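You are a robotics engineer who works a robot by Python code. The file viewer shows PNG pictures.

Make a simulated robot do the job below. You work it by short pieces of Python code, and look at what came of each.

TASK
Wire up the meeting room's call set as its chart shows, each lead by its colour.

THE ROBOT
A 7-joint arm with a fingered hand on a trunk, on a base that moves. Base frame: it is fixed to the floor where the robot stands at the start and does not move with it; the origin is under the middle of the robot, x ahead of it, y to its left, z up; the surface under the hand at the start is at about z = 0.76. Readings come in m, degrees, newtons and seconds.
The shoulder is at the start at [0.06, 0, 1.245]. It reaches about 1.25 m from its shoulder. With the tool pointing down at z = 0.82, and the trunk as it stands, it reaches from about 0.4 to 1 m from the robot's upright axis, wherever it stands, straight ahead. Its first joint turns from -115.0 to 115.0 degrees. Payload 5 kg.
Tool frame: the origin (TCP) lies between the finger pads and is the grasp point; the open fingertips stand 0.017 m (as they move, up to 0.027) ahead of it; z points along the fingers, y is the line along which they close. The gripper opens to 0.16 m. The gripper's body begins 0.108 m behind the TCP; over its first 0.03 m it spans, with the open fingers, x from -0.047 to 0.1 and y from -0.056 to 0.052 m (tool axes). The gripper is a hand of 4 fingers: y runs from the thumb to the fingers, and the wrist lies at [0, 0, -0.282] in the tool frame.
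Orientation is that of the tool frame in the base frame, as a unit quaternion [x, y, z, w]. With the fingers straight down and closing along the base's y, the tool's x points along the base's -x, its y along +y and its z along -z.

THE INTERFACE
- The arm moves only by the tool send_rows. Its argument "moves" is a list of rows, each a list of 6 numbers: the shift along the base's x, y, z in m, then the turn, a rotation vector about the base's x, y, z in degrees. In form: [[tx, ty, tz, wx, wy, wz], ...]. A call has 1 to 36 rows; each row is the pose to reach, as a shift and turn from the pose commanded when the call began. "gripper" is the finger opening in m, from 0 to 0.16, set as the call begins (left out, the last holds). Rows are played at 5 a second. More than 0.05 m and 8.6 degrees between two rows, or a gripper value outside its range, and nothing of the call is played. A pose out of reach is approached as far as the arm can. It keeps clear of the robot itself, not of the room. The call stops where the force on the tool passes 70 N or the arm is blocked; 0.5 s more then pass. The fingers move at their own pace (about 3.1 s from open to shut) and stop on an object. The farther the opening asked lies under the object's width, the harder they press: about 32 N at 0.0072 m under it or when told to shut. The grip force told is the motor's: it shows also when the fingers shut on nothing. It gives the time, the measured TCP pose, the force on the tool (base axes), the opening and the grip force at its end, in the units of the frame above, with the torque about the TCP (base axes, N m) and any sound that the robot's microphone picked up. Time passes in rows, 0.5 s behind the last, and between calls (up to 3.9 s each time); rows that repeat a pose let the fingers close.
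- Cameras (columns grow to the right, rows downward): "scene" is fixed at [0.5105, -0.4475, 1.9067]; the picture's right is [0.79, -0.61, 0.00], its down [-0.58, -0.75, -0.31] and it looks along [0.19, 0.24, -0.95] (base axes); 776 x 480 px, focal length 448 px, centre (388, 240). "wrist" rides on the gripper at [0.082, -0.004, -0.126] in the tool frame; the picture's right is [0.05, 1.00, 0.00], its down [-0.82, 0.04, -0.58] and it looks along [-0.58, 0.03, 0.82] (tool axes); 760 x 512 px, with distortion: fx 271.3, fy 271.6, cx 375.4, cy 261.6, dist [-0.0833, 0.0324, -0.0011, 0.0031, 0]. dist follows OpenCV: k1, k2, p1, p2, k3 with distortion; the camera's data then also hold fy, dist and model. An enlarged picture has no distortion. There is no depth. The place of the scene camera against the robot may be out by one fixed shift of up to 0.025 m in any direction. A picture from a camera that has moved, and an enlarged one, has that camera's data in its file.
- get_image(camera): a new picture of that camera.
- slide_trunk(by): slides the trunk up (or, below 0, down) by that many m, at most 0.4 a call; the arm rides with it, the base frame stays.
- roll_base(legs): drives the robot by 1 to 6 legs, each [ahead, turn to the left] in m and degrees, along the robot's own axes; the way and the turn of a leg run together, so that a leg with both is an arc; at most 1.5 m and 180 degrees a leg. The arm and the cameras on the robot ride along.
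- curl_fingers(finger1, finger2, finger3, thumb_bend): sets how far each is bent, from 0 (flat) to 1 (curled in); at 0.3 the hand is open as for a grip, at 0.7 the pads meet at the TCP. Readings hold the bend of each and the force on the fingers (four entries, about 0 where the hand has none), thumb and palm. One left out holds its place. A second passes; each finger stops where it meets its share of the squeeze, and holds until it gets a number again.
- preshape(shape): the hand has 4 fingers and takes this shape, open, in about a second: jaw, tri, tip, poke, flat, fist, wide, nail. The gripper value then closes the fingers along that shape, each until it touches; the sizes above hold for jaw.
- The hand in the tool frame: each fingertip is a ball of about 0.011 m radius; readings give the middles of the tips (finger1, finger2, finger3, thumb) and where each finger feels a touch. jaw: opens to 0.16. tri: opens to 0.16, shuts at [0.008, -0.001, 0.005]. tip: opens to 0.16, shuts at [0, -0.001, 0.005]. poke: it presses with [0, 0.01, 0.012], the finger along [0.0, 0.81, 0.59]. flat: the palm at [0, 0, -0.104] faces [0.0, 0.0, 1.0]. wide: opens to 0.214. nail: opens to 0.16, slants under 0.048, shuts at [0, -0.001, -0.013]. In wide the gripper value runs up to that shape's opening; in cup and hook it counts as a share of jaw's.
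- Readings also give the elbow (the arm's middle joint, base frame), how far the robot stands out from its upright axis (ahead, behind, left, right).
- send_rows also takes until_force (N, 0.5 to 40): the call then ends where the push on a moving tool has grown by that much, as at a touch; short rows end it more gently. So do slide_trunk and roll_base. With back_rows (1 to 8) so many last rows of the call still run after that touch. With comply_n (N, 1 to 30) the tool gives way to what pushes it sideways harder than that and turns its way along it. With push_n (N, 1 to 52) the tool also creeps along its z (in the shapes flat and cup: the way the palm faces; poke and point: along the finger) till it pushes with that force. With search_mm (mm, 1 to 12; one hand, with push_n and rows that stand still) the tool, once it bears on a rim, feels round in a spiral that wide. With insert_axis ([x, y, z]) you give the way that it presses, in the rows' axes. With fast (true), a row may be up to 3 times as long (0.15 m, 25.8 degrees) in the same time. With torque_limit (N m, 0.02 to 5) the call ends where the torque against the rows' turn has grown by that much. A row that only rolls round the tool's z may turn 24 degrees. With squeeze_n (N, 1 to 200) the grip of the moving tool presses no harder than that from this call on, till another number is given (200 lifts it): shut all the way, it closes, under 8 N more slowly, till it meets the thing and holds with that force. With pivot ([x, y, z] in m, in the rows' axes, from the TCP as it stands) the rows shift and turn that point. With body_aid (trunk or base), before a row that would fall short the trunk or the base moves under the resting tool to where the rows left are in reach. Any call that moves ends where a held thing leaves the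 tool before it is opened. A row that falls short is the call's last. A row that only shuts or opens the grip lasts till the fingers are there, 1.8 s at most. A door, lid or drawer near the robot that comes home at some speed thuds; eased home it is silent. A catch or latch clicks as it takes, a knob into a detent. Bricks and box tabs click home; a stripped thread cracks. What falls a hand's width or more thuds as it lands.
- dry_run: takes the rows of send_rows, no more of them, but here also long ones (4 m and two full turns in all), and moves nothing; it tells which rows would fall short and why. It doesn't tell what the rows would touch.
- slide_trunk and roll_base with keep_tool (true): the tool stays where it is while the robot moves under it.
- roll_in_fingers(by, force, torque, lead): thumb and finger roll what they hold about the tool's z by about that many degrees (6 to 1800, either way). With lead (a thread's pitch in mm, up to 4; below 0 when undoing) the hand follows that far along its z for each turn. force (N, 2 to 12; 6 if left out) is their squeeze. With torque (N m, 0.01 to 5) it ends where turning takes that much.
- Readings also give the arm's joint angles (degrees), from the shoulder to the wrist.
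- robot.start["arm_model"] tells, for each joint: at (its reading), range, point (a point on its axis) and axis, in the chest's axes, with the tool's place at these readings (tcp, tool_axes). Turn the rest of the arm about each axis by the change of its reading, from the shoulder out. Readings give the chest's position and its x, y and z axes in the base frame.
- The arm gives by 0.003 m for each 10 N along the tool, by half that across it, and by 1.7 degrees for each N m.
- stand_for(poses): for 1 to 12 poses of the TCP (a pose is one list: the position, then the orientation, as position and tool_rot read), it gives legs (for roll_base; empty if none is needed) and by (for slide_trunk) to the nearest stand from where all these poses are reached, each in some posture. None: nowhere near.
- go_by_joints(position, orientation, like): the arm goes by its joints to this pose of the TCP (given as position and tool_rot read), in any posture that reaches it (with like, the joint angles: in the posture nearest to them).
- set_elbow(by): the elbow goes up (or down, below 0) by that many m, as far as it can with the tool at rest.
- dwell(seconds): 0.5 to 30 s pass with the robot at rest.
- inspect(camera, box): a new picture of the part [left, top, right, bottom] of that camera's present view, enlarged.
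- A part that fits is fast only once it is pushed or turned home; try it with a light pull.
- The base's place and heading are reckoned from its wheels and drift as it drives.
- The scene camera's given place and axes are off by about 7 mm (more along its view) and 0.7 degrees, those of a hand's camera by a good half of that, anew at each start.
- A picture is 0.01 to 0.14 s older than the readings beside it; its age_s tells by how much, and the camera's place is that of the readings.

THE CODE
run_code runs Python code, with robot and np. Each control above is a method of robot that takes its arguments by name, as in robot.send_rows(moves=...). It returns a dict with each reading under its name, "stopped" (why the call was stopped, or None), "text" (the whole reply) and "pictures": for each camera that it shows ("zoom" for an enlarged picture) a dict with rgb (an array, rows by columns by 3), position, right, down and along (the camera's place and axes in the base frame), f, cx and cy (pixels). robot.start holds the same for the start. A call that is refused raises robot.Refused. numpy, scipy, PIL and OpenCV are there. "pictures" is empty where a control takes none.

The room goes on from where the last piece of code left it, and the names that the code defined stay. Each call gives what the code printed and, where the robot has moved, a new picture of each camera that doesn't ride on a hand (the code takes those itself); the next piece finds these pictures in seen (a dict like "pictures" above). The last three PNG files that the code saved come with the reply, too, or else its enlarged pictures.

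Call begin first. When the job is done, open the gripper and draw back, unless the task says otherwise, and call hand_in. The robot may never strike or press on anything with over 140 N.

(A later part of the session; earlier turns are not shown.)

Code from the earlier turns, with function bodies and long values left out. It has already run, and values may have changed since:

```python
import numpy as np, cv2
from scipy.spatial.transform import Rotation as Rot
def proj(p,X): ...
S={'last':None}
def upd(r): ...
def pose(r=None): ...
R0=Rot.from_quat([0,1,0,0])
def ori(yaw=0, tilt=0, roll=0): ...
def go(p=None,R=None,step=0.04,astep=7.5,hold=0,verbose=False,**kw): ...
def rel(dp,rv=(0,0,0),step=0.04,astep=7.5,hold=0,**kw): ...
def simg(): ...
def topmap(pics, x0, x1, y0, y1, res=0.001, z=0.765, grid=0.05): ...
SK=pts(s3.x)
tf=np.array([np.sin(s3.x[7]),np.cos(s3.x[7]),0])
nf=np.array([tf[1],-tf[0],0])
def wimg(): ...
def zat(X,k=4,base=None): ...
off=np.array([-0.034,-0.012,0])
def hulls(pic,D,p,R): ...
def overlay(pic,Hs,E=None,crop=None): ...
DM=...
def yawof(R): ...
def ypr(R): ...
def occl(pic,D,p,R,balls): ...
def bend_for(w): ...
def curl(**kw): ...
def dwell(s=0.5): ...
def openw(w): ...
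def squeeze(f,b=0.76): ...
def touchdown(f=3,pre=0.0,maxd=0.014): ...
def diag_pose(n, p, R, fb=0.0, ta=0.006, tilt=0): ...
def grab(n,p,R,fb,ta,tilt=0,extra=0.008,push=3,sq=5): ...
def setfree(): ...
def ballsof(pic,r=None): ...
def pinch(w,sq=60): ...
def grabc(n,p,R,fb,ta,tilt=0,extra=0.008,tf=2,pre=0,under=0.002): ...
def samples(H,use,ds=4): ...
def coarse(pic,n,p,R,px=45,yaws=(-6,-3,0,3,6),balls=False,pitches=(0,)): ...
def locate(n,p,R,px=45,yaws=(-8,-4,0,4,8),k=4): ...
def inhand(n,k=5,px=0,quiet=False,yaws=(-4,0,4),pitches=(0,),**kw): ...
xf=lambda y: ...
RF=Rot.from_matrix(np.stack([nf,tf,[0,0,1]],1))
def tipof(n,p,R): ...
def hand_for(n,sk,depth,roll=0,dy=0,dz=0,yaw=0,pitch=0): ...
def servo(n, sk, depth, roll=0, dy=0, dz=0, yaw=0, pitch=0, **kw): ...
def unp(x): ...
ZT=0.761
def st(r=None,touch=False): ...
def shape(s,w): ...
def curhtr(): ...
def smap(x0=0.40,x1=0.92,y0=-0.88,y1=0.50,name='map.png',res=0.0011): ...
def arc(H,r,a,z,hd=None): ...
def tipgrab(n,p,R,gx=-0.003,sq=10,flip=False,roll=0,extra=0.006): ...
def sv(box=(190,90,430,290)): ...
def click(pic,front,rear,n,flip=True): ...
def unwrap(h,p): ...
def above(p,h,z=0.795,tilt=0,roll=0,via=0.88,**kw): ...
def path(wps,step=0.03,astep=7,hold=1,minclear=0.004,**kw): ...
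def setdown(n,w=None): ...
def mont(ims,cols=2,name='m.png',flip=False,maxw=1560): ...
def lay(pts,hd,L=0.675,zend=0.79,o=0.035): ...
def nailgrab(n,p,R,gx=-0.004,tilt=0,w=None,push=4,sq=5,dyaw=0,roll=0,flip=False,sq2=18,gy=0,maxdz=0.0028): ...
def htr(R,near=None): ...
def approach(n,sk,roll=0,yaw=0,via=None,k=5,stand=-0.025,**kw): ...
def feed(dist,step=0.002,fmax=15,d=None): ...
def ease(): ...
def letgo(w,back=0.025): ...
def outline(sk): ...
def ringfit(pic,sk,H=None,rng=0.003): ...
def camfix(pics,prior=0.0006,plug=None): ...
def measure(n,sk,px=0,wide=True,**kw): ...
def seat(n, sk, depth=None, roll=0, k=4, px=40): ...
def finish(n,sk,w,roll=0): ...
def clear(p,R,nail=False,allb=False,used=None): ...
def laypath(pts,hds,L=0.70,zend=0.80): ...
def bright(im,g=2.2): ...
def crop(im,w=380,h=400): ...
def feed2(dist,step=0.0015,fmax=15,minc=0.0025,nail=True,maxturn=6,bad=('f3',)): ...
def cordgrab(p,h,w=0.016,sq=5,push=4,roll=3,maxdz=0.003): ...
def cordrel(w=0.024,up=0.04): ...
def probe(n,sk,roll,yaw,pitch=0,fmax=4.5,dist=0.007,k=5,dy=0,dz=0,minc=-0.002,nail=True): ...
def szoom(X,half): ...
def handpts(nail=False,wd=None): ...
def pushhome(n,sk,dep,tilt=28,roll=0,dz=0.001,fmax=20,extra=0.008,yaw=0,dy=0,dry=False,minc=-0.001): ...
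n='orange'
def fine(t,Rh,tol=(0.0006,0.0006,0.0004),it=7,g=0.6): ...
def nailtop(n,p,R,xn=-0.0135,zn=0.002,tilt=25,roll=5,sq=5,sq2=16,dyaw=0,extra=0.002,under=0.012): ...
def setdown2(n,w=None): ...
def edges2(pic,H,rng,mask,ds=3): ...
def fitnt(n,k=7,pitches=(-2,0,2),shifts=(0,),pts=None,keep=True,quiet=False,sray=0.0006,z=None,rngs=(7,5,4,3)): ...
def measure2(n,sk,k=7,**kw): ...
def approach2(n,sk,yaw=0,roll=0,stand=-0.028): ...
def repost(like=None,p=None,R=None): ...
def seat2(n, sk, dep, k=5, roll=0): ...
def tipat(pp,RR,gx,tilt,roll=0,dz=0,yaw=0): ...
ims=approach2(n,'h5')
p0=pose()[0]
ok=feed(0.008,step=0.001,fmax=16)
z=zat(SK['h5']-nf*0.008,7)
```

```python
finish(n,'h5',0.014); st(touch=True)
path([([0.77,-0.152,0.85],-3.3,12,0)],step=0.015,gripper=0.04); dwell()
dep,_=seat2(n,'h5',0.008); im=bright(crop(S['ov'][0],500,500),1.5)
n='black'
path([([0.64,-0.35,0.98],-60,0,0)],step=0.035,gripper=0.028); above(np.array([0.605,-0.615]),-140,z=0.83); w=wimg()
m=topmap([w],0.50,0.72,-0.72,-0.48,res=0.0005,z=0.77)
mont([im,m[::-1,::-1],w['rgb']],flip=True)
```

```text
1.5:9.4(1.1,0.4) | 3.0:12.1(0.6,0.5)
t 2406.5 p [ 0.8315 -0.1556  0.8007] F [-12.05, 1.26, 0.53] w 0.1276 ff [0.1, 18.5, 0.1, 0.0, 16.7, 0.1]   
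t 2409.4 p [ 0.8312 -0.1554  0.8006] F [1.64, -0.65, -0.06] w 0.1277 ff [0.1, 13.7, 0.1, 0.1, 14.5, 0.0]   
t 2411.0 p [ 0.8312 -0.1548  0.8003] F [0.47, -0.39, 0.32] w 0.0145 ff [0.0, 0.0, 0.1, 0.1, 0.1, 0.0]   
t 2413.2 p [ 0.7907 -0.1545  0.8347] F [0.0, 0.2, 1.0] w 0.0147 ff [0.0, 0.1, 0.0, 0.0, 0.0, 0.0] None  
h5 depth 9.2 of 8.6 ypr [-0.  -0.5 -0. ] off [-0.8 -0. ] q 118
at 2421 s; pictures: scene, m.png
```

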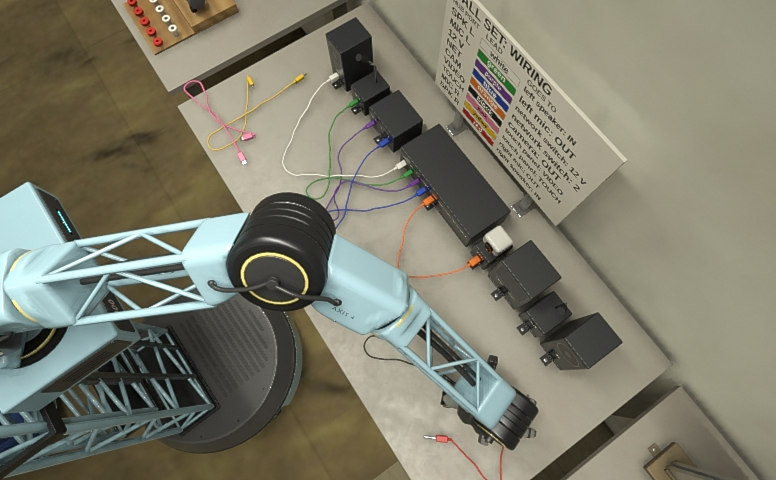

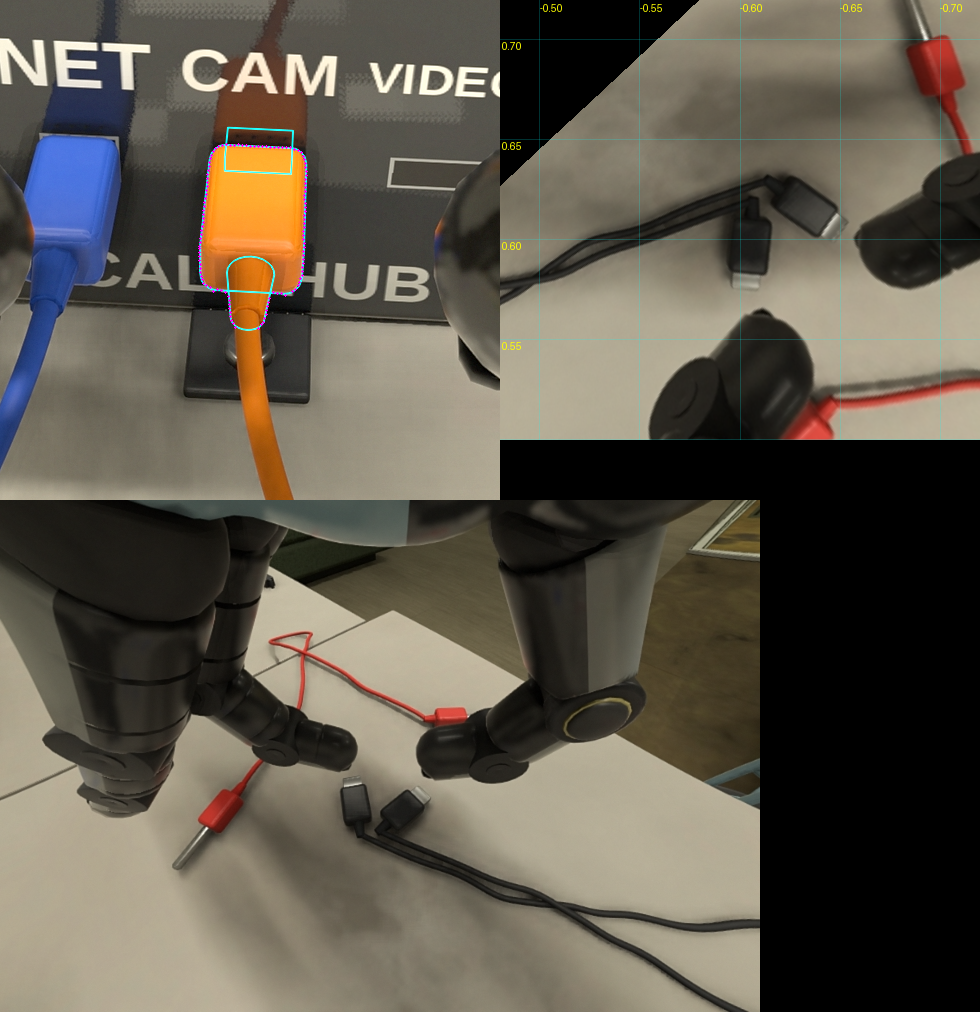

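```python
src='''
def onefinger():
    upd(robot.preshape(shape='jaw')); dwell(2); curl(finger1=0,finger3=0,thumb_bend=0,finger2=0.28); dwell(3)
def nudge(pts,h,zb=0.0025):
    ft=np.array(S['last']['fingertips'])[1]; Rh=ori(h,0,0); T=[np.r_[q,ZT+0.0102+zb]-Rh.apply(ft) for q in pts]
    path([(T[0]+[0,0,0.04],h)],step=0.025); go(T[0]+[0,0,0.014],Rh,step=0.01,hold=2); fine(T[0]+[0,0,0.014],Rh,tol=(0.001,0.001,0.001),it=3)
    r=rel([0,0,-0.014],step=0.002,until_force=2); st(touch=True)
    if r['stopped']: rel([0,0,0.03],step=0.01); raise RuntimeError('touched')
    for a,b in zip(T[:-1],T[1:]):
        r=rel(b-a,step=0.004,until_force=4)
        if r['stopped']: break
    st(touch=True); rel([0,0,0.04],step=0.012,hold=1)
'''
open('h46.py','w').write(src); exec(src)
rel([0,0,0.03],step=0.015); onefinger()
nudge([(0.586,-0.632),(0.600,-0.652),(0.622,-0.664)],-140)
shape('nail',0.028); above(np.array([0.63,-0.635]),-80,z=0.815,via=0.84); w=wimg()
m=topmap([w],0.52,0.74,-0.74,-0.50,res=0.0005,z=0.77)
mont([m[::-1,::-1],w['rgb']],flip=True)
```

```text
t 2434.3 p [ 0.5261 -0.5625  0.779 ] F [0.0, 0.4, 0.8] w 0.2264 ff [0.0, 0.0, 0.1, 0.0, 0.1, 0.0] None  
t 2438.0 p [ 0.5619 -0.5941  0.7795] F [0.3, -0.4, 0.7] w 0.2264 ff [0.0, 0.1, 0.0, 0.1, 0.0, 0.0] None
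at 2447 s; pictures: scene, m.png
```

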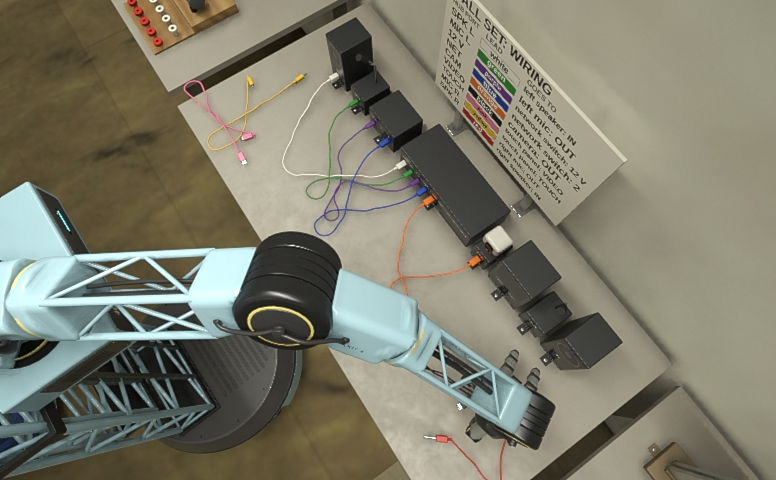

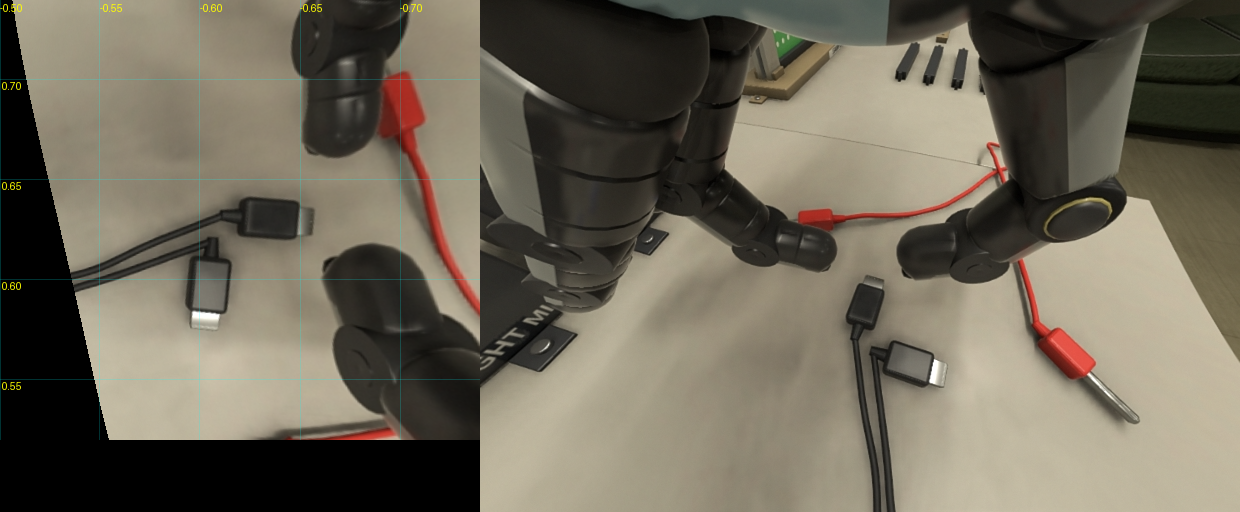

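```python
p=np.array([0.631,-0.634,0.7669]); R=Rot.from_euler('z',-92,degrees=True)
above(p,-92,z=0.80); p,R=locate(n,p,R,px=50); lov=bright(crop(S['lov'],500,500),1.5)
nailgrab(n,p,R,gx=0.001,roll=2)
rel([0,0,0.02],step=0.01,hold=1); dwell(); pp,RR=inhand(n,px=30,k=4); st(touch=True); ov=bright(crop(S['ov'][0],500,500),1.5)
path([([0.62,-0.60,0.95],-85),([0.60,-0.50,1.2],-70),([0.60,-0.36,1.40],-50),([0.60,-0.25,1.48],-40)],step=0.02,astep=5); dwell(2); st(); print(S['last']['joint angles'])
w=wimg(); mont([lov,ov,w['rgb']],flip=True)
```

```text
located [ 0.6308 -0.6333  0.7669] -94.8
t 2454.5 p [ 0.6327 -0.6331  0.7599] F [-0.5, 0.1, 1.8] w 0.0285 ff [0.0, 0.0, 0.0, 0.0, 1.5, 0.0] [None, None, None, [-0.0003, -0.0273, -0.0007]] STOP stopped in row 19: the force on the tool changed by as much  
touch dz 0.0002
t 2457.5 p [ 0.6352 -0.6322  0.7617] F [2.34, -0.42, 4.99] w 0.0162 ff [2.2, 4.0, 3.4, 0.0, 4.1, 0.1] [[0.0302, 0.1082, 0.0074], [-0.0008, 0.0092, -0.0125], [-0.0301, 0.1081, 0.0059], [-0.0002, -0.0121, -0.0134]]  
t 2460.4 p [ 0.6321 -0.6316  0.7704] F [-0.08, 0.06, -0.23] w 0.1305 ff [0.0, 16.4, 0.0, 0.1, 16.5, 0.1] [None, [0.0006, 0.0089, -0.0118], None, [-0.0001, -0.0106, -0.0137]]  
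in hand [-1.9 -1.1 -8.4] rel [ 0.   4.3 -1.8] world [ 0.6298 -0.6334  0.7983] [-94.4   4.6   0.2] q 131 0.91
t 2461.7 p [ 0.6302 -0.6323  0.7905] F [-0.18, 0.41, 0.31] w 0.1321 ff [0.1, 16.4, 0.0, 0.1, 16.4, 0.1] [None, [0.0001, 0.009, -0.0118], None, [0.0003, -0.0111, -0.0142]]  
t 2474.9 p [ 0.6013 -0.2517  1.4773] F [0.14, 0.21, -0.31] w 0.1321 ff [0.0, 16.1, 0.1, 0.1, 16.1, 0.1]   
[0.2, 11.7, -29.9, 83.4, 5.6, 86.2, -79.8]
at 2475 s; pictures: scene, m.png
```

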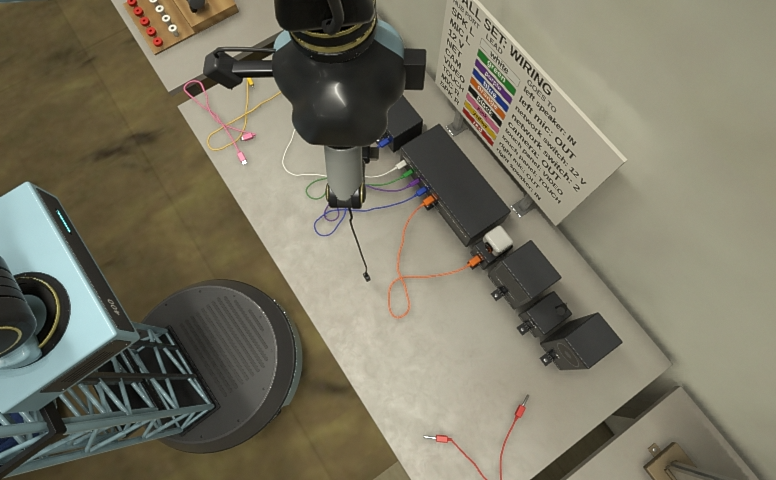

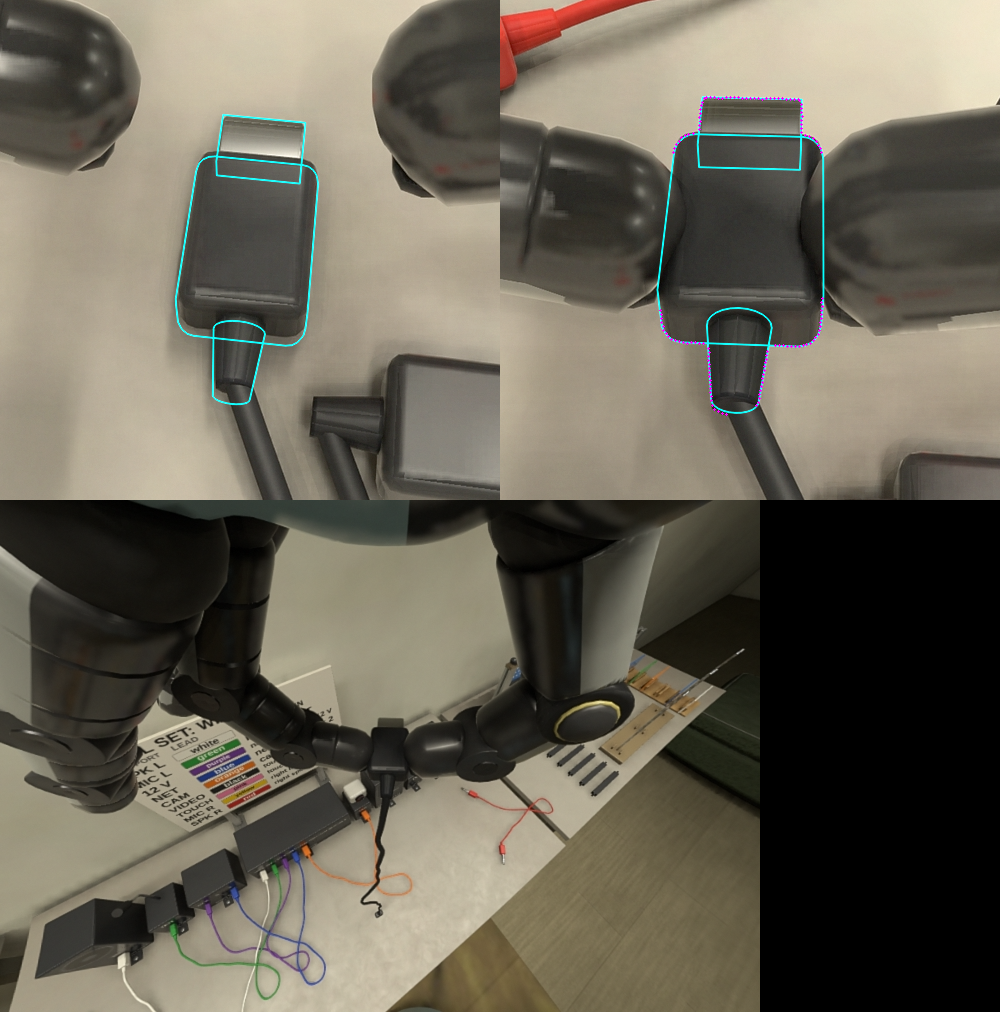

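```python
DM['black']['ml']=0.0085; DM['black']['mh']=0.0034
path([([0.58,-0.08,1.49],-40)],step=0.02,astep=5); dwell(2)
wps=laypath([(0.57,-0.07),(0.54,-0.30),(0.54,-0.48),(0.70,-0.535)],[-40,-40,-30,-18],L=0.71)
path(wps,step=0.015,astep=5); dwell(); st(); print(S['last']['joint angles'])
p,R=setdown(n,w=0.028); lov=bright(crop(S['lov'],500,500),1.5); w=wimg(); mont([lov,w['rgb']],flip=True)
```

```text
arc 0.581
t 2496.7 p [ 0.6982 -0.5369  0.7992] F [0.11, -0.23, -0.29] w 0.1321 ff [0.1, 16.0, 0.1, 0.0, 16.0, 0.0]   
[31.2, 71.8, -16.4, 66.4, 22.5, 44.2, -124.5]
t 2499.9 p [ 0.6993 -0.536   0.7595] F [0.6, 0.2, 0.6] w 0.1321 ff [0.1, 16.6, 0.1, 0.1, 16.8, 0.1]  STOP stopped in row 7: the force on the tool changed by as much a 
located [ 0.7006 -0.5391  0.7669] -1.0
at 2503 s; pictures: scene, m.png
```

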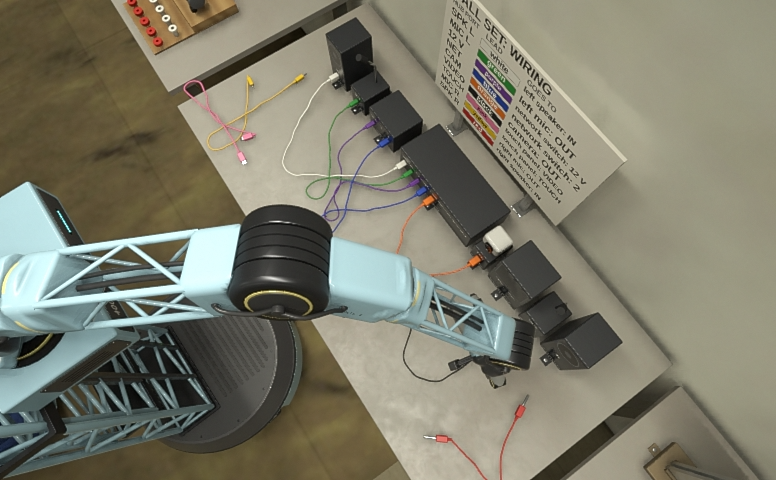

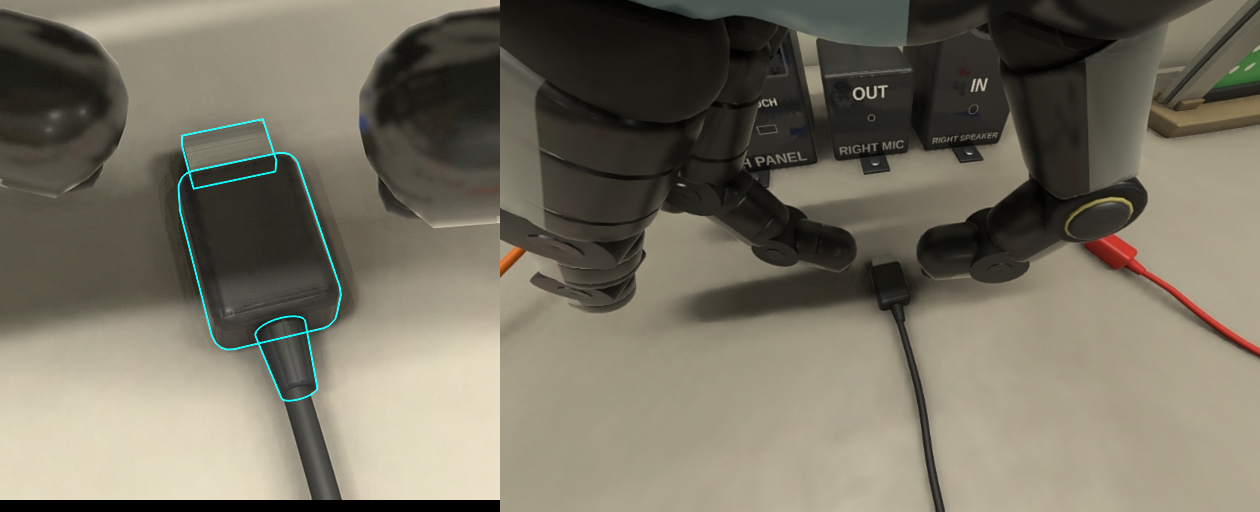

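```python
above(p,yawof(R),z=0.80); p,R=locate(n,p,R,px=30)
path([(np.r_[p[:2],0.805],yawof(R),35,6)],astep=6)
nailtop(n,p,R,xn=-0.0145,zn=0.0006,tilt=35,roll=6)
rel([0,0,0.008],step=0.01,hold=1); dwell(); S['ih']=(S['ih'][0]+[0,0,0.0006],S['ih'][1]); S['qray']=S['ih'][0].copy()
pp,RR=fitnt(n,shifts=(-0.0007,0,0.0007)); st(touch=True)
mont([bright(crop(S['ov'][0],500,500),1.8),bright(crop(S['z']['rgb'],500,500),2.5)],flip=True)
for sk in ('tpV','h6'):
  for dep in (0.005,0.009):
    t,Rh=hand_for(n,sk,dep,0); print(sk,round(dep,3),np.round(htr(Rh),1),clear(t,Rh,True,True))
```

```text
located [ 0.701  -0.5398  0.7669] -0.9
t 2516.5 p [ 0.6886 -0.5381  0.7665] F [0.15, -0.11, -0.13] w 0.0224 ff [0.0, 0.0, 0.0, 0.0, 0.0, 0.0] None  
err [0.6 0.3 0.9]
planned [-10.5  -1.5   6.7] [-0.5 35.1 -6.5]
t 2518.5 p [ 0.6886 -0.5378  0.7665] F [-0.42, 0.56, 1.73] w 0.0126 ff [4.0, 4.2, 0.1, 0.1, 4.3, 0.1] [[0.0349, 0.1125, 0.0005], [-0.0047, 0.009, -0.0021], None, [-0.0027, -0.0107, -0.0033]]  
t 2521.8 p [ 0.688  -0.5394  0.7803] F [0.23, -0.04, 0.19] w 0.128 ff [0.1, 9.2, 0.0, 0.1, 9.3, 0.0] [None, [-0.0046, 0.009, -0.0021], None, [-0.0023, -0.0104, -0.0022]]  
[[-0.0002, 0.0161, -0.0108], [-0.0004, -0.0188, -0.0143]]
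nt [-10.9  -1.4   7.1] rel [-3.8 35.7 -6.8] n {'rel': 15, 'body': 134, 'metal': 0} q 0.89 pri [ 1.2 -0.8  0.4]
t 2523.1 p [ 0.6891 -0.5381  0.7866] F [-0.03, 0.07, -0.05] w 0.1307 ff [0.1, 9.4, 0.0, 0.1, 9.2, 0.0] [None, [-0.003, 0.009, -0.0026], None, [-0.002, -0.0109, -0.0027]]  
tpV 0.005 [-0.2 36.1  4.6] [(0.0099, 'f3', 'hub'), (0.0138, 'f3', 'cam'), (0.0246, 'f2', 'plug cam'), (0.0247, 'thn', 'tp')]
tpV 0.009 [-0.2 36.1  4.6] [(0.0059, 'f3', 'hub'), (0.0103, 'f3', 'cam'), (0.0207, 'thn', 'tp'), (0.0228, 'f2', 'plug cam')]
h6 0.005 [-0.2 36.1  4.6] [(0.0015, 'f2', 'plug h5'), (0.0099, 'f3', 'hub'), (0.0115, 'f1', 'plug h2'), (0.0155, 'f2', 'plug h4')]
h6 0.009 [-0.2 36.1  4.6] [(0.0, 'f2', 'plug h5'), (0.0059, 'f3', 'hub'), (0.0076, 'f1', 'plug h2'), (0.0132, 'f2', 'plug h4')]
at 2523 s; pictures: scene, m.png
```

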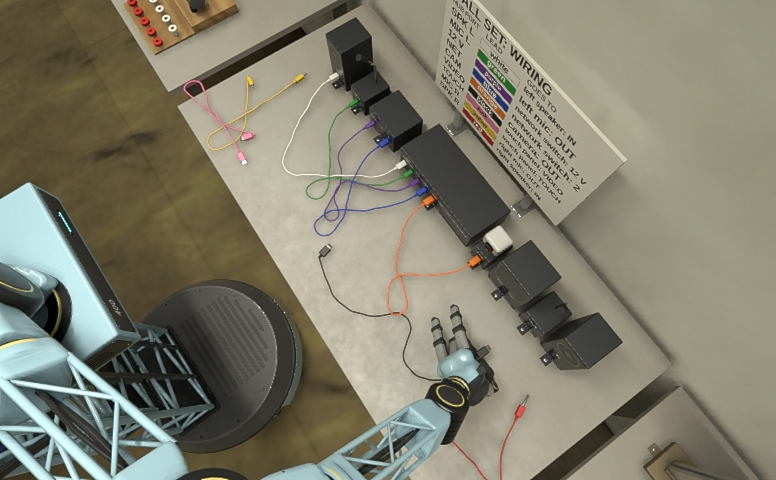

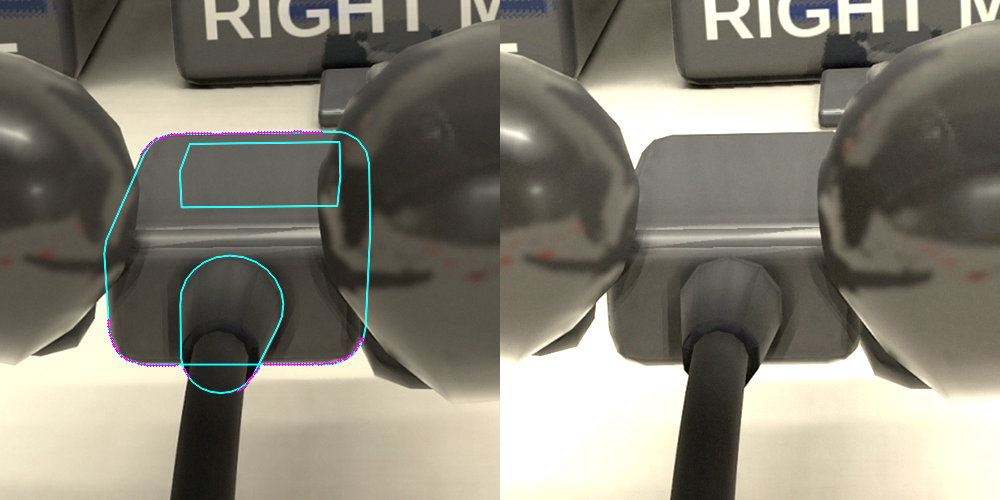

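```python
src='''
def measure2(n,sk,k=7,refit=True,**kw):
    if refit: pp,RR=fitnt(n,k=k,quiet=True,**kw); z=S['z']; w=wimg()
    else:
        w=wimg(); q,Q=S['ih']; z=zat(w['tcp']+w['R'].apply(q+Q.apply([0.008,0,0])),k,w); S['z']=z; pp,RR=z['tcp']+z['R'].apply(q),z['R']*Q
        S['ov']=[overlay(z,[hulls(z,DM[n],pp,RR)])]
    pics=[z]+[zat(SK[sk]+tf*s,3.5,w) for s in (-0.05,0.0,0.05)]
    d,ms=camfix(pics,plug=(DM[n],pp,RR)); pp=pp+d; S['cd']=d; S['ptrue']=z['tcp']+d; S['ms']=ms
    for q in proj(z,outline(sk)-d): cv2.circle(S['ov'][0],(int(round(q[0])),int(round(q[1]))),1,(255,255,0),-1)
    e=RF.inv().apply(tipof(n,pp,RR)-SK[sk]); a=ypr(RF.inv()*RR)
    print('tip',(e*1000).round(1),'ypr',a,'ih',(S['ih'][0]*1000).round(1),ypr(R0*S['ih'][1]),'cam',(d*1000).round(1),ms,'q',S['fitq'][0],round(S['fitq'][1],2))
    S['e']=e; return e,pp,RR
def approach2(n,sk,yaw=0,roll=0,stand=-0.028,refit=True):
    t,Rh=hand_for(n,sk,stand,roll,yaw=yaw); h,ti,ro=htr(Rh)
    path([(t+[0,0,0.03]-nf*0.02,h,ti,ro),(t,h,ti,ro)],step=0.015,astep=5); dwell(); st()
    measure2(n,sk,refit=refit,shifts=(-0.0007,0,0.0007)); ims=[crop(S['ov'][0],380,500)]
    servo(n,sk,-0.014,roll,yaw=yaw); dwell(); measure2(n,sk,refit=refit,pitches=(0,)); ims.append(crop(S['ov'][0],380,500))
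    servo(n,sk,-0.004,roll,yaw=yaw); dwell(); measure2(n,sk,refit=refit,pitches=(0,)); st(); ims.append(crop(S['ov'][0],380,500))
    return [bright(i,1.5) for i in ims]
'''
open('h47.py','w').write(src); exec(src)
path([([0.70,-0.47,0.80],-0.2,36,4.6),([0.71,-0.43,0.79],-0.2,36,4.6)],step=0.012,astep=5); dwell(); pp,RR=fitnt(n,pitches=(0,)); print(S['last']['joint angles'],S['last']['elbow'])
ims=approach2(n,'tpV',refit=False); mont([bright(i,1.3) for i in ims],flip=True); print(clear(*pose(),True,True))
```

```text
nt [-10.9  -1.4   7.1] rel [-4.  36.  -7.1] n {'rel': 14, 'body': 133, 'metal': 0} q 0.89 pri [ 1.1 -0.8  0.2]
[69.2, 72.2, 35.3, 96.3, -2.1, -0.1, -147.7] [0.2546, -0.4444, 1.3809]
t 2528.5 p [ 0.7786 -0.4279  0.8015] F [0.01, -0.26, -0.18] w 0.1308 ff [0.0, 9.1, 0.0, 0.0, 8.9, 0.0]   
tip [-28.7   2.    1.3] ypr [ 0.  -0.1 -0.1] ih [-10.9  -1.4   7.1] [-4.  36.  -7.1] cam [0. 0. 0.] [] q 147 0.89
tip [-14.   -0.3  -0.4] ypr [ 0.  -0.1 -0.1] ih [-10.9  -1.4   7.1] [-4.  36.  -7.1] cam [0.1 0.8 0.5] ['tpV'] q 147 0.89
tip [-5.4 -0.2  0.3] ypr [-0.   0.  -0.1] ih [-10.9  -1.4   7.1] [-4.  36.  -7.1] cam [ 0.1 -0.2  0.2] ['tpV'] q 147 0.89
t 2531.0 p [ 0.8009 -0.4315  0.7997] F [-0.03, -0.46, 0.22] w 0.1308 ff [0.0, 9.2, 0.0, 0.1, 9.0, 0.0]   
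[(0.0207, 'f3', 'hub'), (0.0233, 'f3', 'cam'), (0.0286, 'f2', 'plug cam'), (0.0352, 'thn', 'tp')]
at 2531 s; pictures: scene, m.png
```

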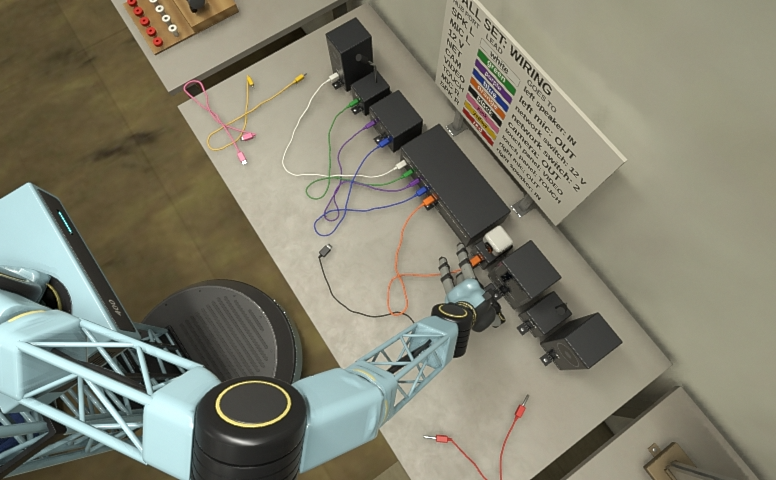

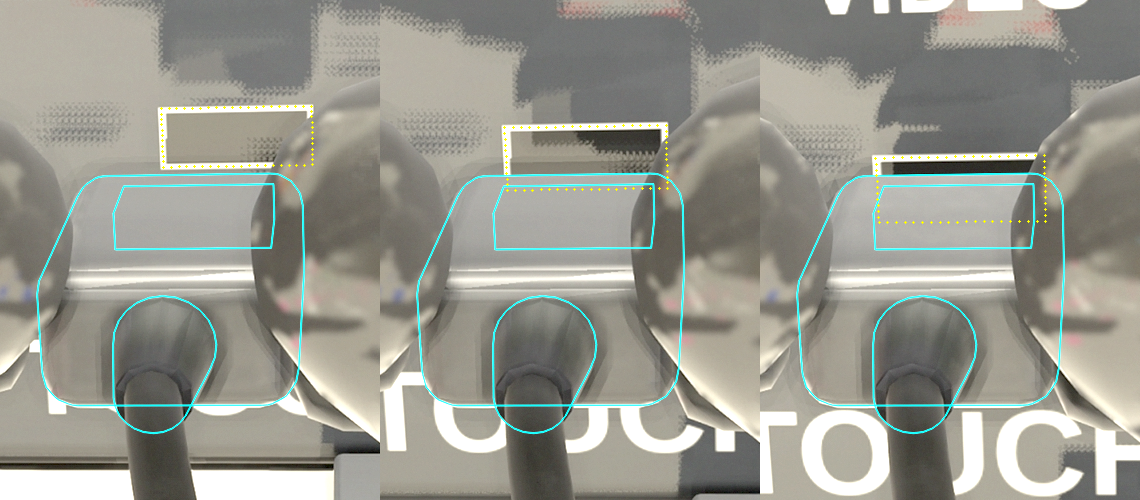

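```python
rel(RF.apply([0.002,0.0001,-0.0002]),hold=3); p0=pose()[0]
ok=feed(0.009,step=0.001,fmax=9.5); st(touch=True); print('went',(pose()[0]-p0)@nf, clear(*pose(),True,True))
z=zat(SK['tpV']-nf*0.008,7); mont([bright(crop(z['rgb'],500,500),1.8)],flip=True)
```

```text
1.0:-0.2(-0.2,0.0) | 2.0:0.1(-0.2,-0.1) | 3.0:1.7(-0.2,-0.1) | 4.0:3.0(-0.1,0.0) | 5.0:3.5(-0.5,-0.1) | 6.0:5.0(0.1,0.1) | 7.0:5.8(0.6,0.1) | 8.0:6.4(-0.2,0.4) | 9.0:7.4(-0.5,0.8)
t 2540.0 p [ 0.8102 -0.4323  0.8009] F [-7.45, -0.03, 0.77] w 0.1307 ff [0.0, 12.7, 0.0, 0.0, 12.2, 0.1]   
t 2540.0 p [ 0.8102 -0.4323  0.8009] F [-7.45, -0.03, 0.77] w 0.1307 ff [0.0, 12.7, 0.0, 0.0, 12.2, 0.1] [None, [-0.0025, 0.0093, -0.0034], None, [-0.0029, -0.0111, -0.0031]]  
went 0.0056252704849656995 [(0.0118, 'f3', 'hub'), (0.0151, 'f3', 'cam'), (0.0259, 'thn', 'tp'), (0.0262, 'f2', 'plug cam')]
at 2540 s; pictures: scene, m.png
```

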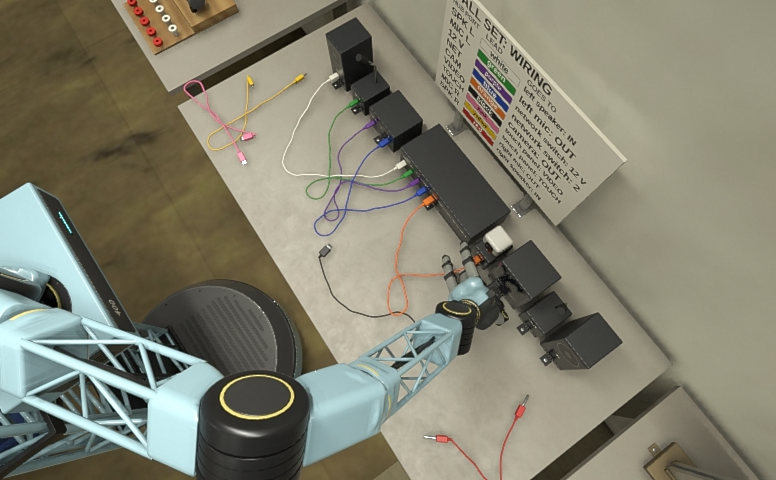

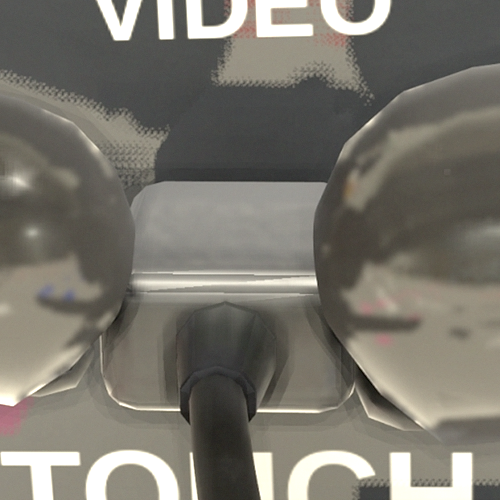

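```python
ok=feed(0.009,step=0.001,fmax=16); st(touch=True); print(ok,'went',(pose()[0]-p0)@nf, clear(*pose(),True,True))
z=zat(SK['tpV']-nf*0.008,7); mont([bright(crop(z['rgb'],500,500),1.8)],flip=True)
```

```text
1.0:10.0(0.1,0.8) | 2.0:10.7(-0.3,1.1) | 3.0:12.2(-0.4,1.0) | 4.0:12.3(0.3,1.5) | 5.0:10.4(-0.2,1.4) | 6.0:9.4(-0.6,1.1) snap
t 2545.6 p [ 0.8171 -0.4329  0.8018] F [-9.37, -0.05, 1.05] w 0.1302 ff [0.1, 14.1, 0.0, 0.0, 13.3, 0.0]   snap
t 2545.6 p [ 0.8171 -0.4329  0.8018] F [-9.37, -0.05, 1.05] w 0.1302 ff [0.1, 14.1, 0.0, 0.0, 13.3, 0.0] [None, [-0.0028, 0.0096, -0.0038], None, [-0.0024, -0.0096, -0.0037]]  snap
True went 0.012548380484799549 [(0.0048, 'f3', 'hub'), (0.0089, 'f3', 'cam'), (0.019, 'thn', 'tp'), (0.0231, 'f2', 'plug cam')]
at 2546 s; pictures: scene, m.png
```

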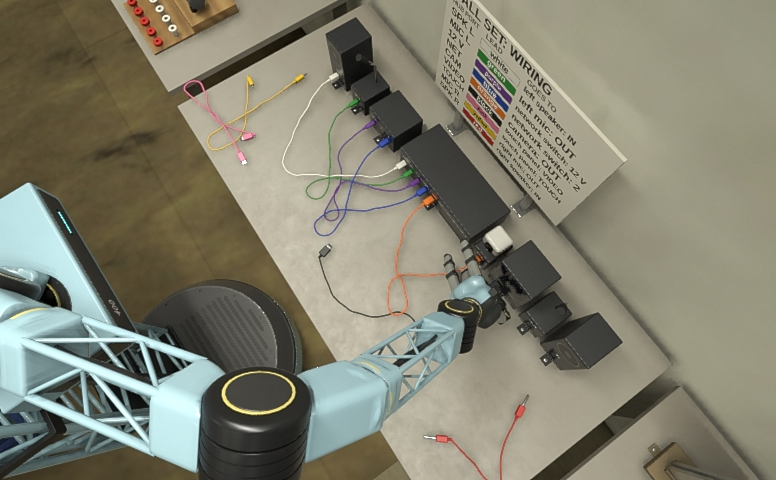

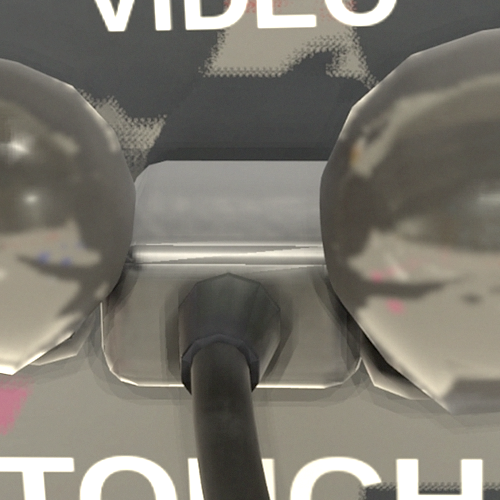

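```python
finish(n,'tpV',0.019); st(touch=True)
path([([0.755,-0.43,0.85],-3.3,12,0)],step=0.015,gripper=0.04); dwell()
dep,_=seat2(n,'tpV',0.008); im=bright(crop(S['ov'][0],500,500),1.9)
s=simg(); s['position']=s['position']+off
p,R=click(s,(330,246),(322,255),n,flip=False); print(p,yawof(R))
path([([0.62,-0.22,0.95],0,0,0)],step=0.035,gripper=0.028); print(S['last']['joint angles'],S['last']['elbow'])
above(p,yawof(R),z=0.805); p,R=locate(n,p,R,px=80,yaws=(-16,-8,0,8,16)); w=wimg()
mont([im,bright(crop(S['lov'],500,500),1.5),w['rgb']],flip=True)
```

```text
1.5:10.5(0.1,0.8) | 3.0:15.5(1.3,1.6)
t 2547.8 p [ 0.8176 -0.4325  0.8007] F [-15.43, 2.16, 1.6] w 0.1304 ff [0.0, 16.3, 0.0, 0.0, 12.7, 0.0]   
t 2550.9 p [ 0.8171 -0.4324  0.8004] F [-0.93, 0.56, 0.37] w 0.1304 ff [0.0, 10.4, 0.0, 0.0, 9.1, 0.1]   
t 2552.5 p [ 0.8172 -0.4326  0.8002] F [-0.15, 0.32, 0.1] w 0.0186 ff [0.1, 0.1, 0.0, 0.0, 0.0, 0.0]   
t 2554.9 p [ 0.7768 -0.4328  0.8348] F [0.9, -0.3, 0.2] w 0.0186 ff [0.1, 0.0, 0.0, 0.1, 0.1, 0.1] None  
tpV depth 8.7 of 8.5 ypr [0.5 0.4 0.8] off [0.4 0.1] q 119
[ 0.552  -0.0929  0.7669] 13.396082641000092
[19.5, 39.7, -2.3, 113.0, 2.8, 27.4, -113.8] [0.3925, -0.1173, 1.6196]
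located [ 0.5488 -0.0903  0.7669] 11.4
at 2562 s; pictures: scene, m.png
```

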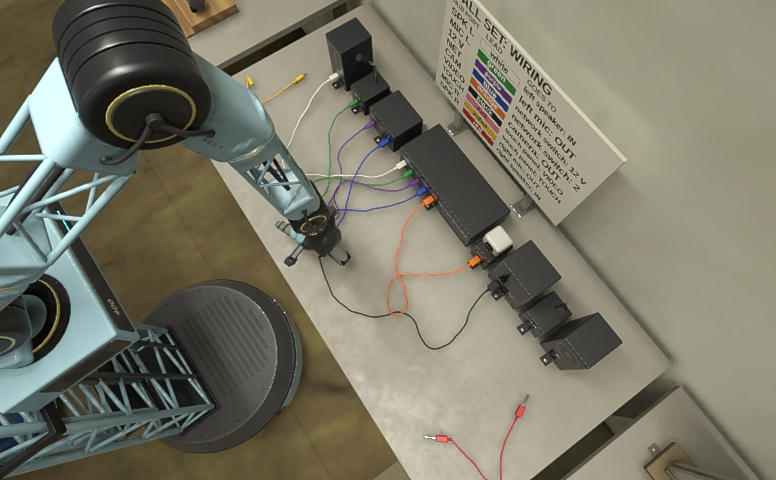

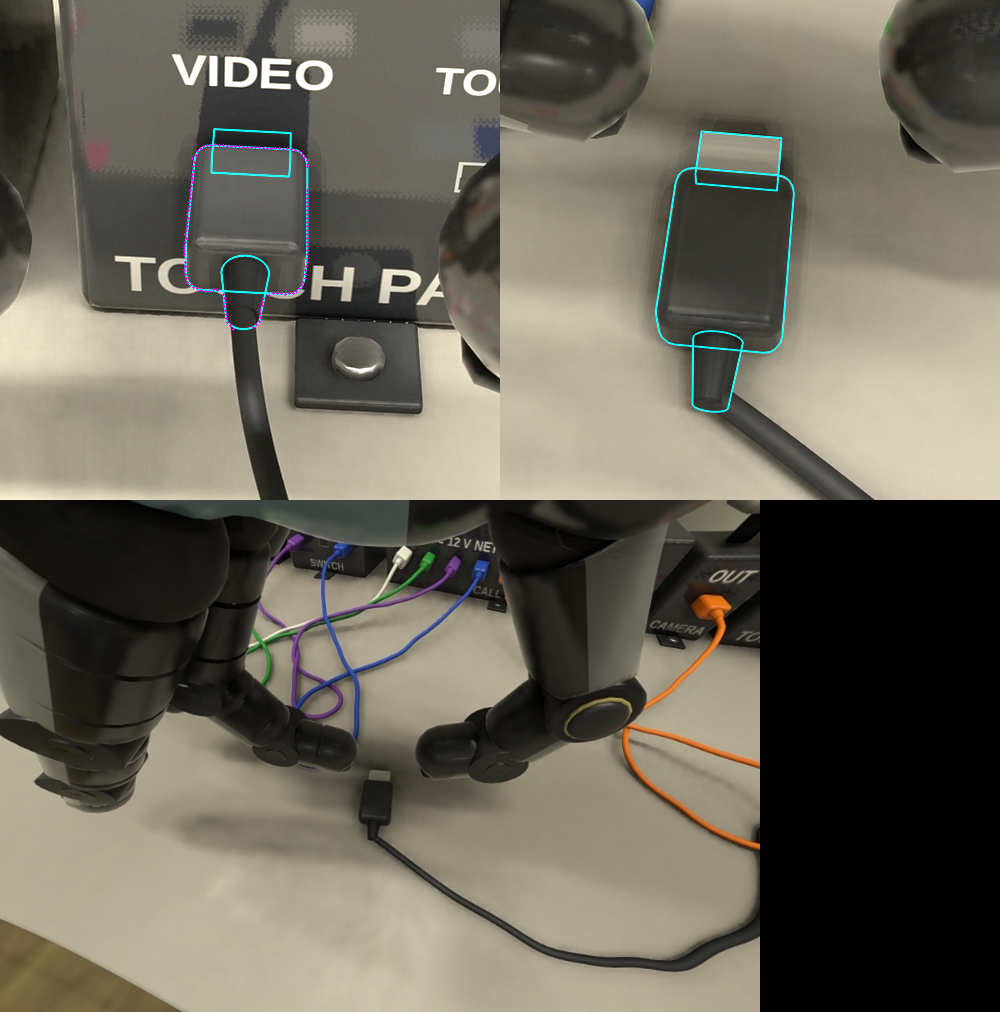

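```python
path([(np.r_[p[:2],0.805],yawof(R),35,6.5)],astep=6); print(S['last']['joint angles'],S['last']['elbow'])
nailtop(n,p,R,xn=-0.015,zn=0.0014,tilt=35,roll=6.5)
rel([0,0,0.008],step=0.01,hold=1); dwell(); S['ih']=(S['ih'][0]+[0,0,0.0006],S['ih'][1]); S['qray']=S['ih'][0].copy()
pp,RR=fitnt(n,shifts=(-0.0007,0,0.0007)); st(touch=True)
mont([bright(crop(S['ov'][0],500,500),1.8)],flip=True)
for dep in (0.005,0.009):
    t,Rh=hand_for(n,'h6',dep,0); print(round(dep,3),np.round(htr(Rh),1),clear(t,Rh,True,True))
```

```text
[44.8, 61.8, 19.6, 137.0, -20.5, -38.5, -119.4] [0.3961, -0.3116, 1.4642]
t 2567.1 p [ 0.5348 -0.0916  0.7661] F [0.03, 0.1, -0.25] w 0.0217 ff [0.1, 0.0, 0.1, 0.0, 0.0, 0.0] None  
err [-0.4  0.2 -0.3]
planned [-12.   -1.3   7.2] [ 0.3 34.8 -6.3]
t 2568.9 p [ 0.5347 -0.0904  0.7673] F [-0.48, 0.49, 1.46] w 0.0116 ff [3.5, 4.4, 0.1, 0.1, 4.2, 0.0] [[0.0354, 0.1119, 0.0017], [-0.0035, 0.0098, -0.002], None, [-0.0015, -0.0106, -0.0021]]  
t 2571.9 p [ 0.5345 -0.0905  0.7803] F [0.26, -0.03, -0.04] w 0.1264 ff [0.0, 13.0, 0.0, 0.0, 13.0, 0.1] [None, [-0.0037, 0.0084, -0.0028], None, [-0.0025, -0.0104, -0.0024]]  
[[0.0004, 0.0158, -0.0105], [0.0007, -0.0194, -0.013]]
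nt [-11.1  -1.2   8.3] rel [-2.9 35.2 -5.4] n {'rel': 28, 'body': 123, 'metal': 0} q 0.91 pri [ 1.1 -2.2 -0.2]
t 2573.1 p [ 0.535  -0.0899  0.7877] F [0.02, 0.02, -0.33] w 0.1295 ff [0.1, 13.1, 0.0, 0.0, 13.0, 0.0] [None, [-0.0039, 0.0093, -0.0025], None, [-0.0021, -0.0109, -0.0013]]  
0.005 [-0.9 35.4  3.7] [(0.0022, 'f2', 'plug h5'), (0.0089, 'f3', 'hub'), (0.0108, 'f1', 'plug h2'), (0.0158, 'f2', 'plug h4')]
0.009 [-0.9 35.4  3.7] [(0.0009, 'f2', 'plug h5'), (0.0049, 'f3', 'hub'), (0.0068, 'f1', 'plug h2'), (0.0135, 'f2', 'plug h4')]
at 2573 s; pictures: scene, m.png
```

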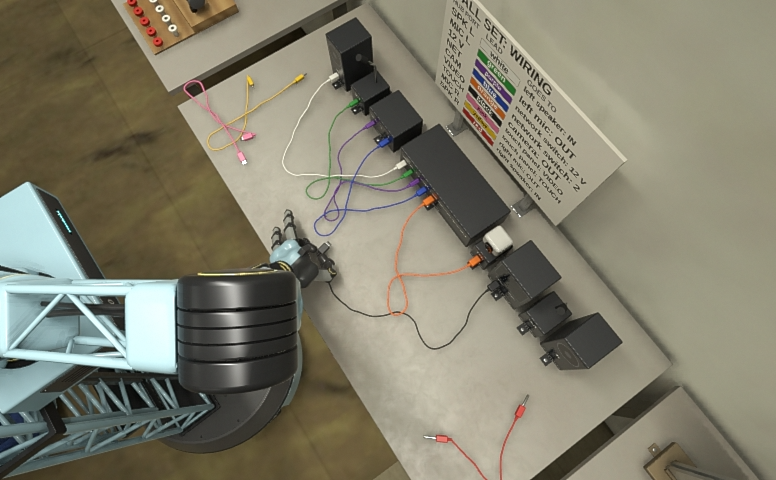

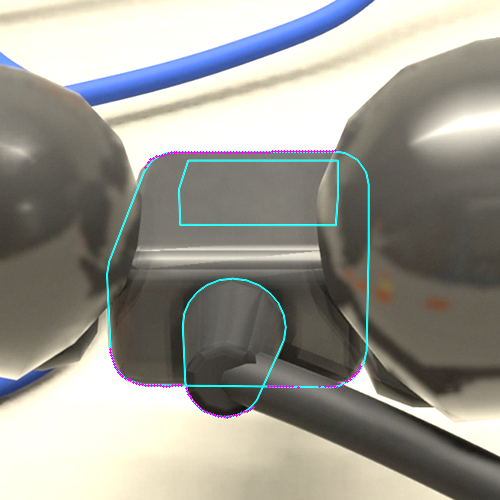

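```python
path([([0.58,-0.12,0.92],5,35,5),([0.66,-0.21,1.0],0,35,4),([0.71,-0.225,0.86],-1,35,4),([0.715,-0.225,0.797],-1,35,4)],step=0.018,astep=5); dwell(); st(touch=True)
pp,RR=fitnt(n,shifts=(-0.0007,0,0.0007)); a=bright(crop(S['ov'][0],380,500),1.8)
path([([0.72,-0.20,0.83],-1,35,4)],step=0.012)
ims=approach2(n,'h6',refit=False); mont([a]+[bright(i,1.2) for i in ims],flip=True); print(clear(*pose(),True,True))
```

```text
t 2581.2 p [ 0.7143 -0.2256  0.7965] F [-0.33, -0.19, 0.05] w 0.1295 ff [0.1, 12.9, 0.1, 0.0, 13.0, 0.0] [None, [-0.0041, 0.009, -0.0012], None, [-0.0018, -0.0104, -0.0023]]  
nt [-11.1  -1.1   8.4] rel [-2.6 35.4 -4.8] n {'rel': 16, 'body': 131, 'metal': 0} q 0.94 pri [ 1.  -2.2  0.1]
t 2585.2 p [ 0.7923 -0.1825  0.8014] F [0.45, 0.24, -0.15] w 0.1295 ff [0.1, 12.8, 0.1, 0.0, 13.0, 0.0]   
tip [-27.5   1.5   0.4] ypr [ 0.2 -0.2  0. ] ih [-11.1  -1.1   8.4] [-2.6 35.4 -4.8] cam [-0.   0.2 -0.1] ['h6'] q 147 0.94
tip [-14.8   0.3   1.2] ypr [ 0.2 -0.2  0. ] ih [-11.1  -1.1   8.4] [-2.6 35.4 -4.8] cam [ 0.1 -0.9  0.5] ['h6'] q 147 0.94
tip [-3.6  0.3 -0.5] ypr [-0.2  0.2 -0.4] ih [-11.1  -1.1   8.4] [-2.6 35.4 -4.8] cam [0.1 0.1 0.5] ['h6'] q 147 0.94
t 2588.0 p [ 0.8158 -0.1846  0.8005] F [-0.06, 0.21, -0.27] w 0.1295 ff [0.0, 12.9, 0.0, 0.0, 13.0, 0.0]   
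[(0.0018, 'f2', 'plug h5'), (0.0154, 'f2', 'plug h4'), (0.0166, 'f3', 'plug h2'), (0.0169, 'f3', 'hub')]
at 2588 s; pictures: scene, m.png
```

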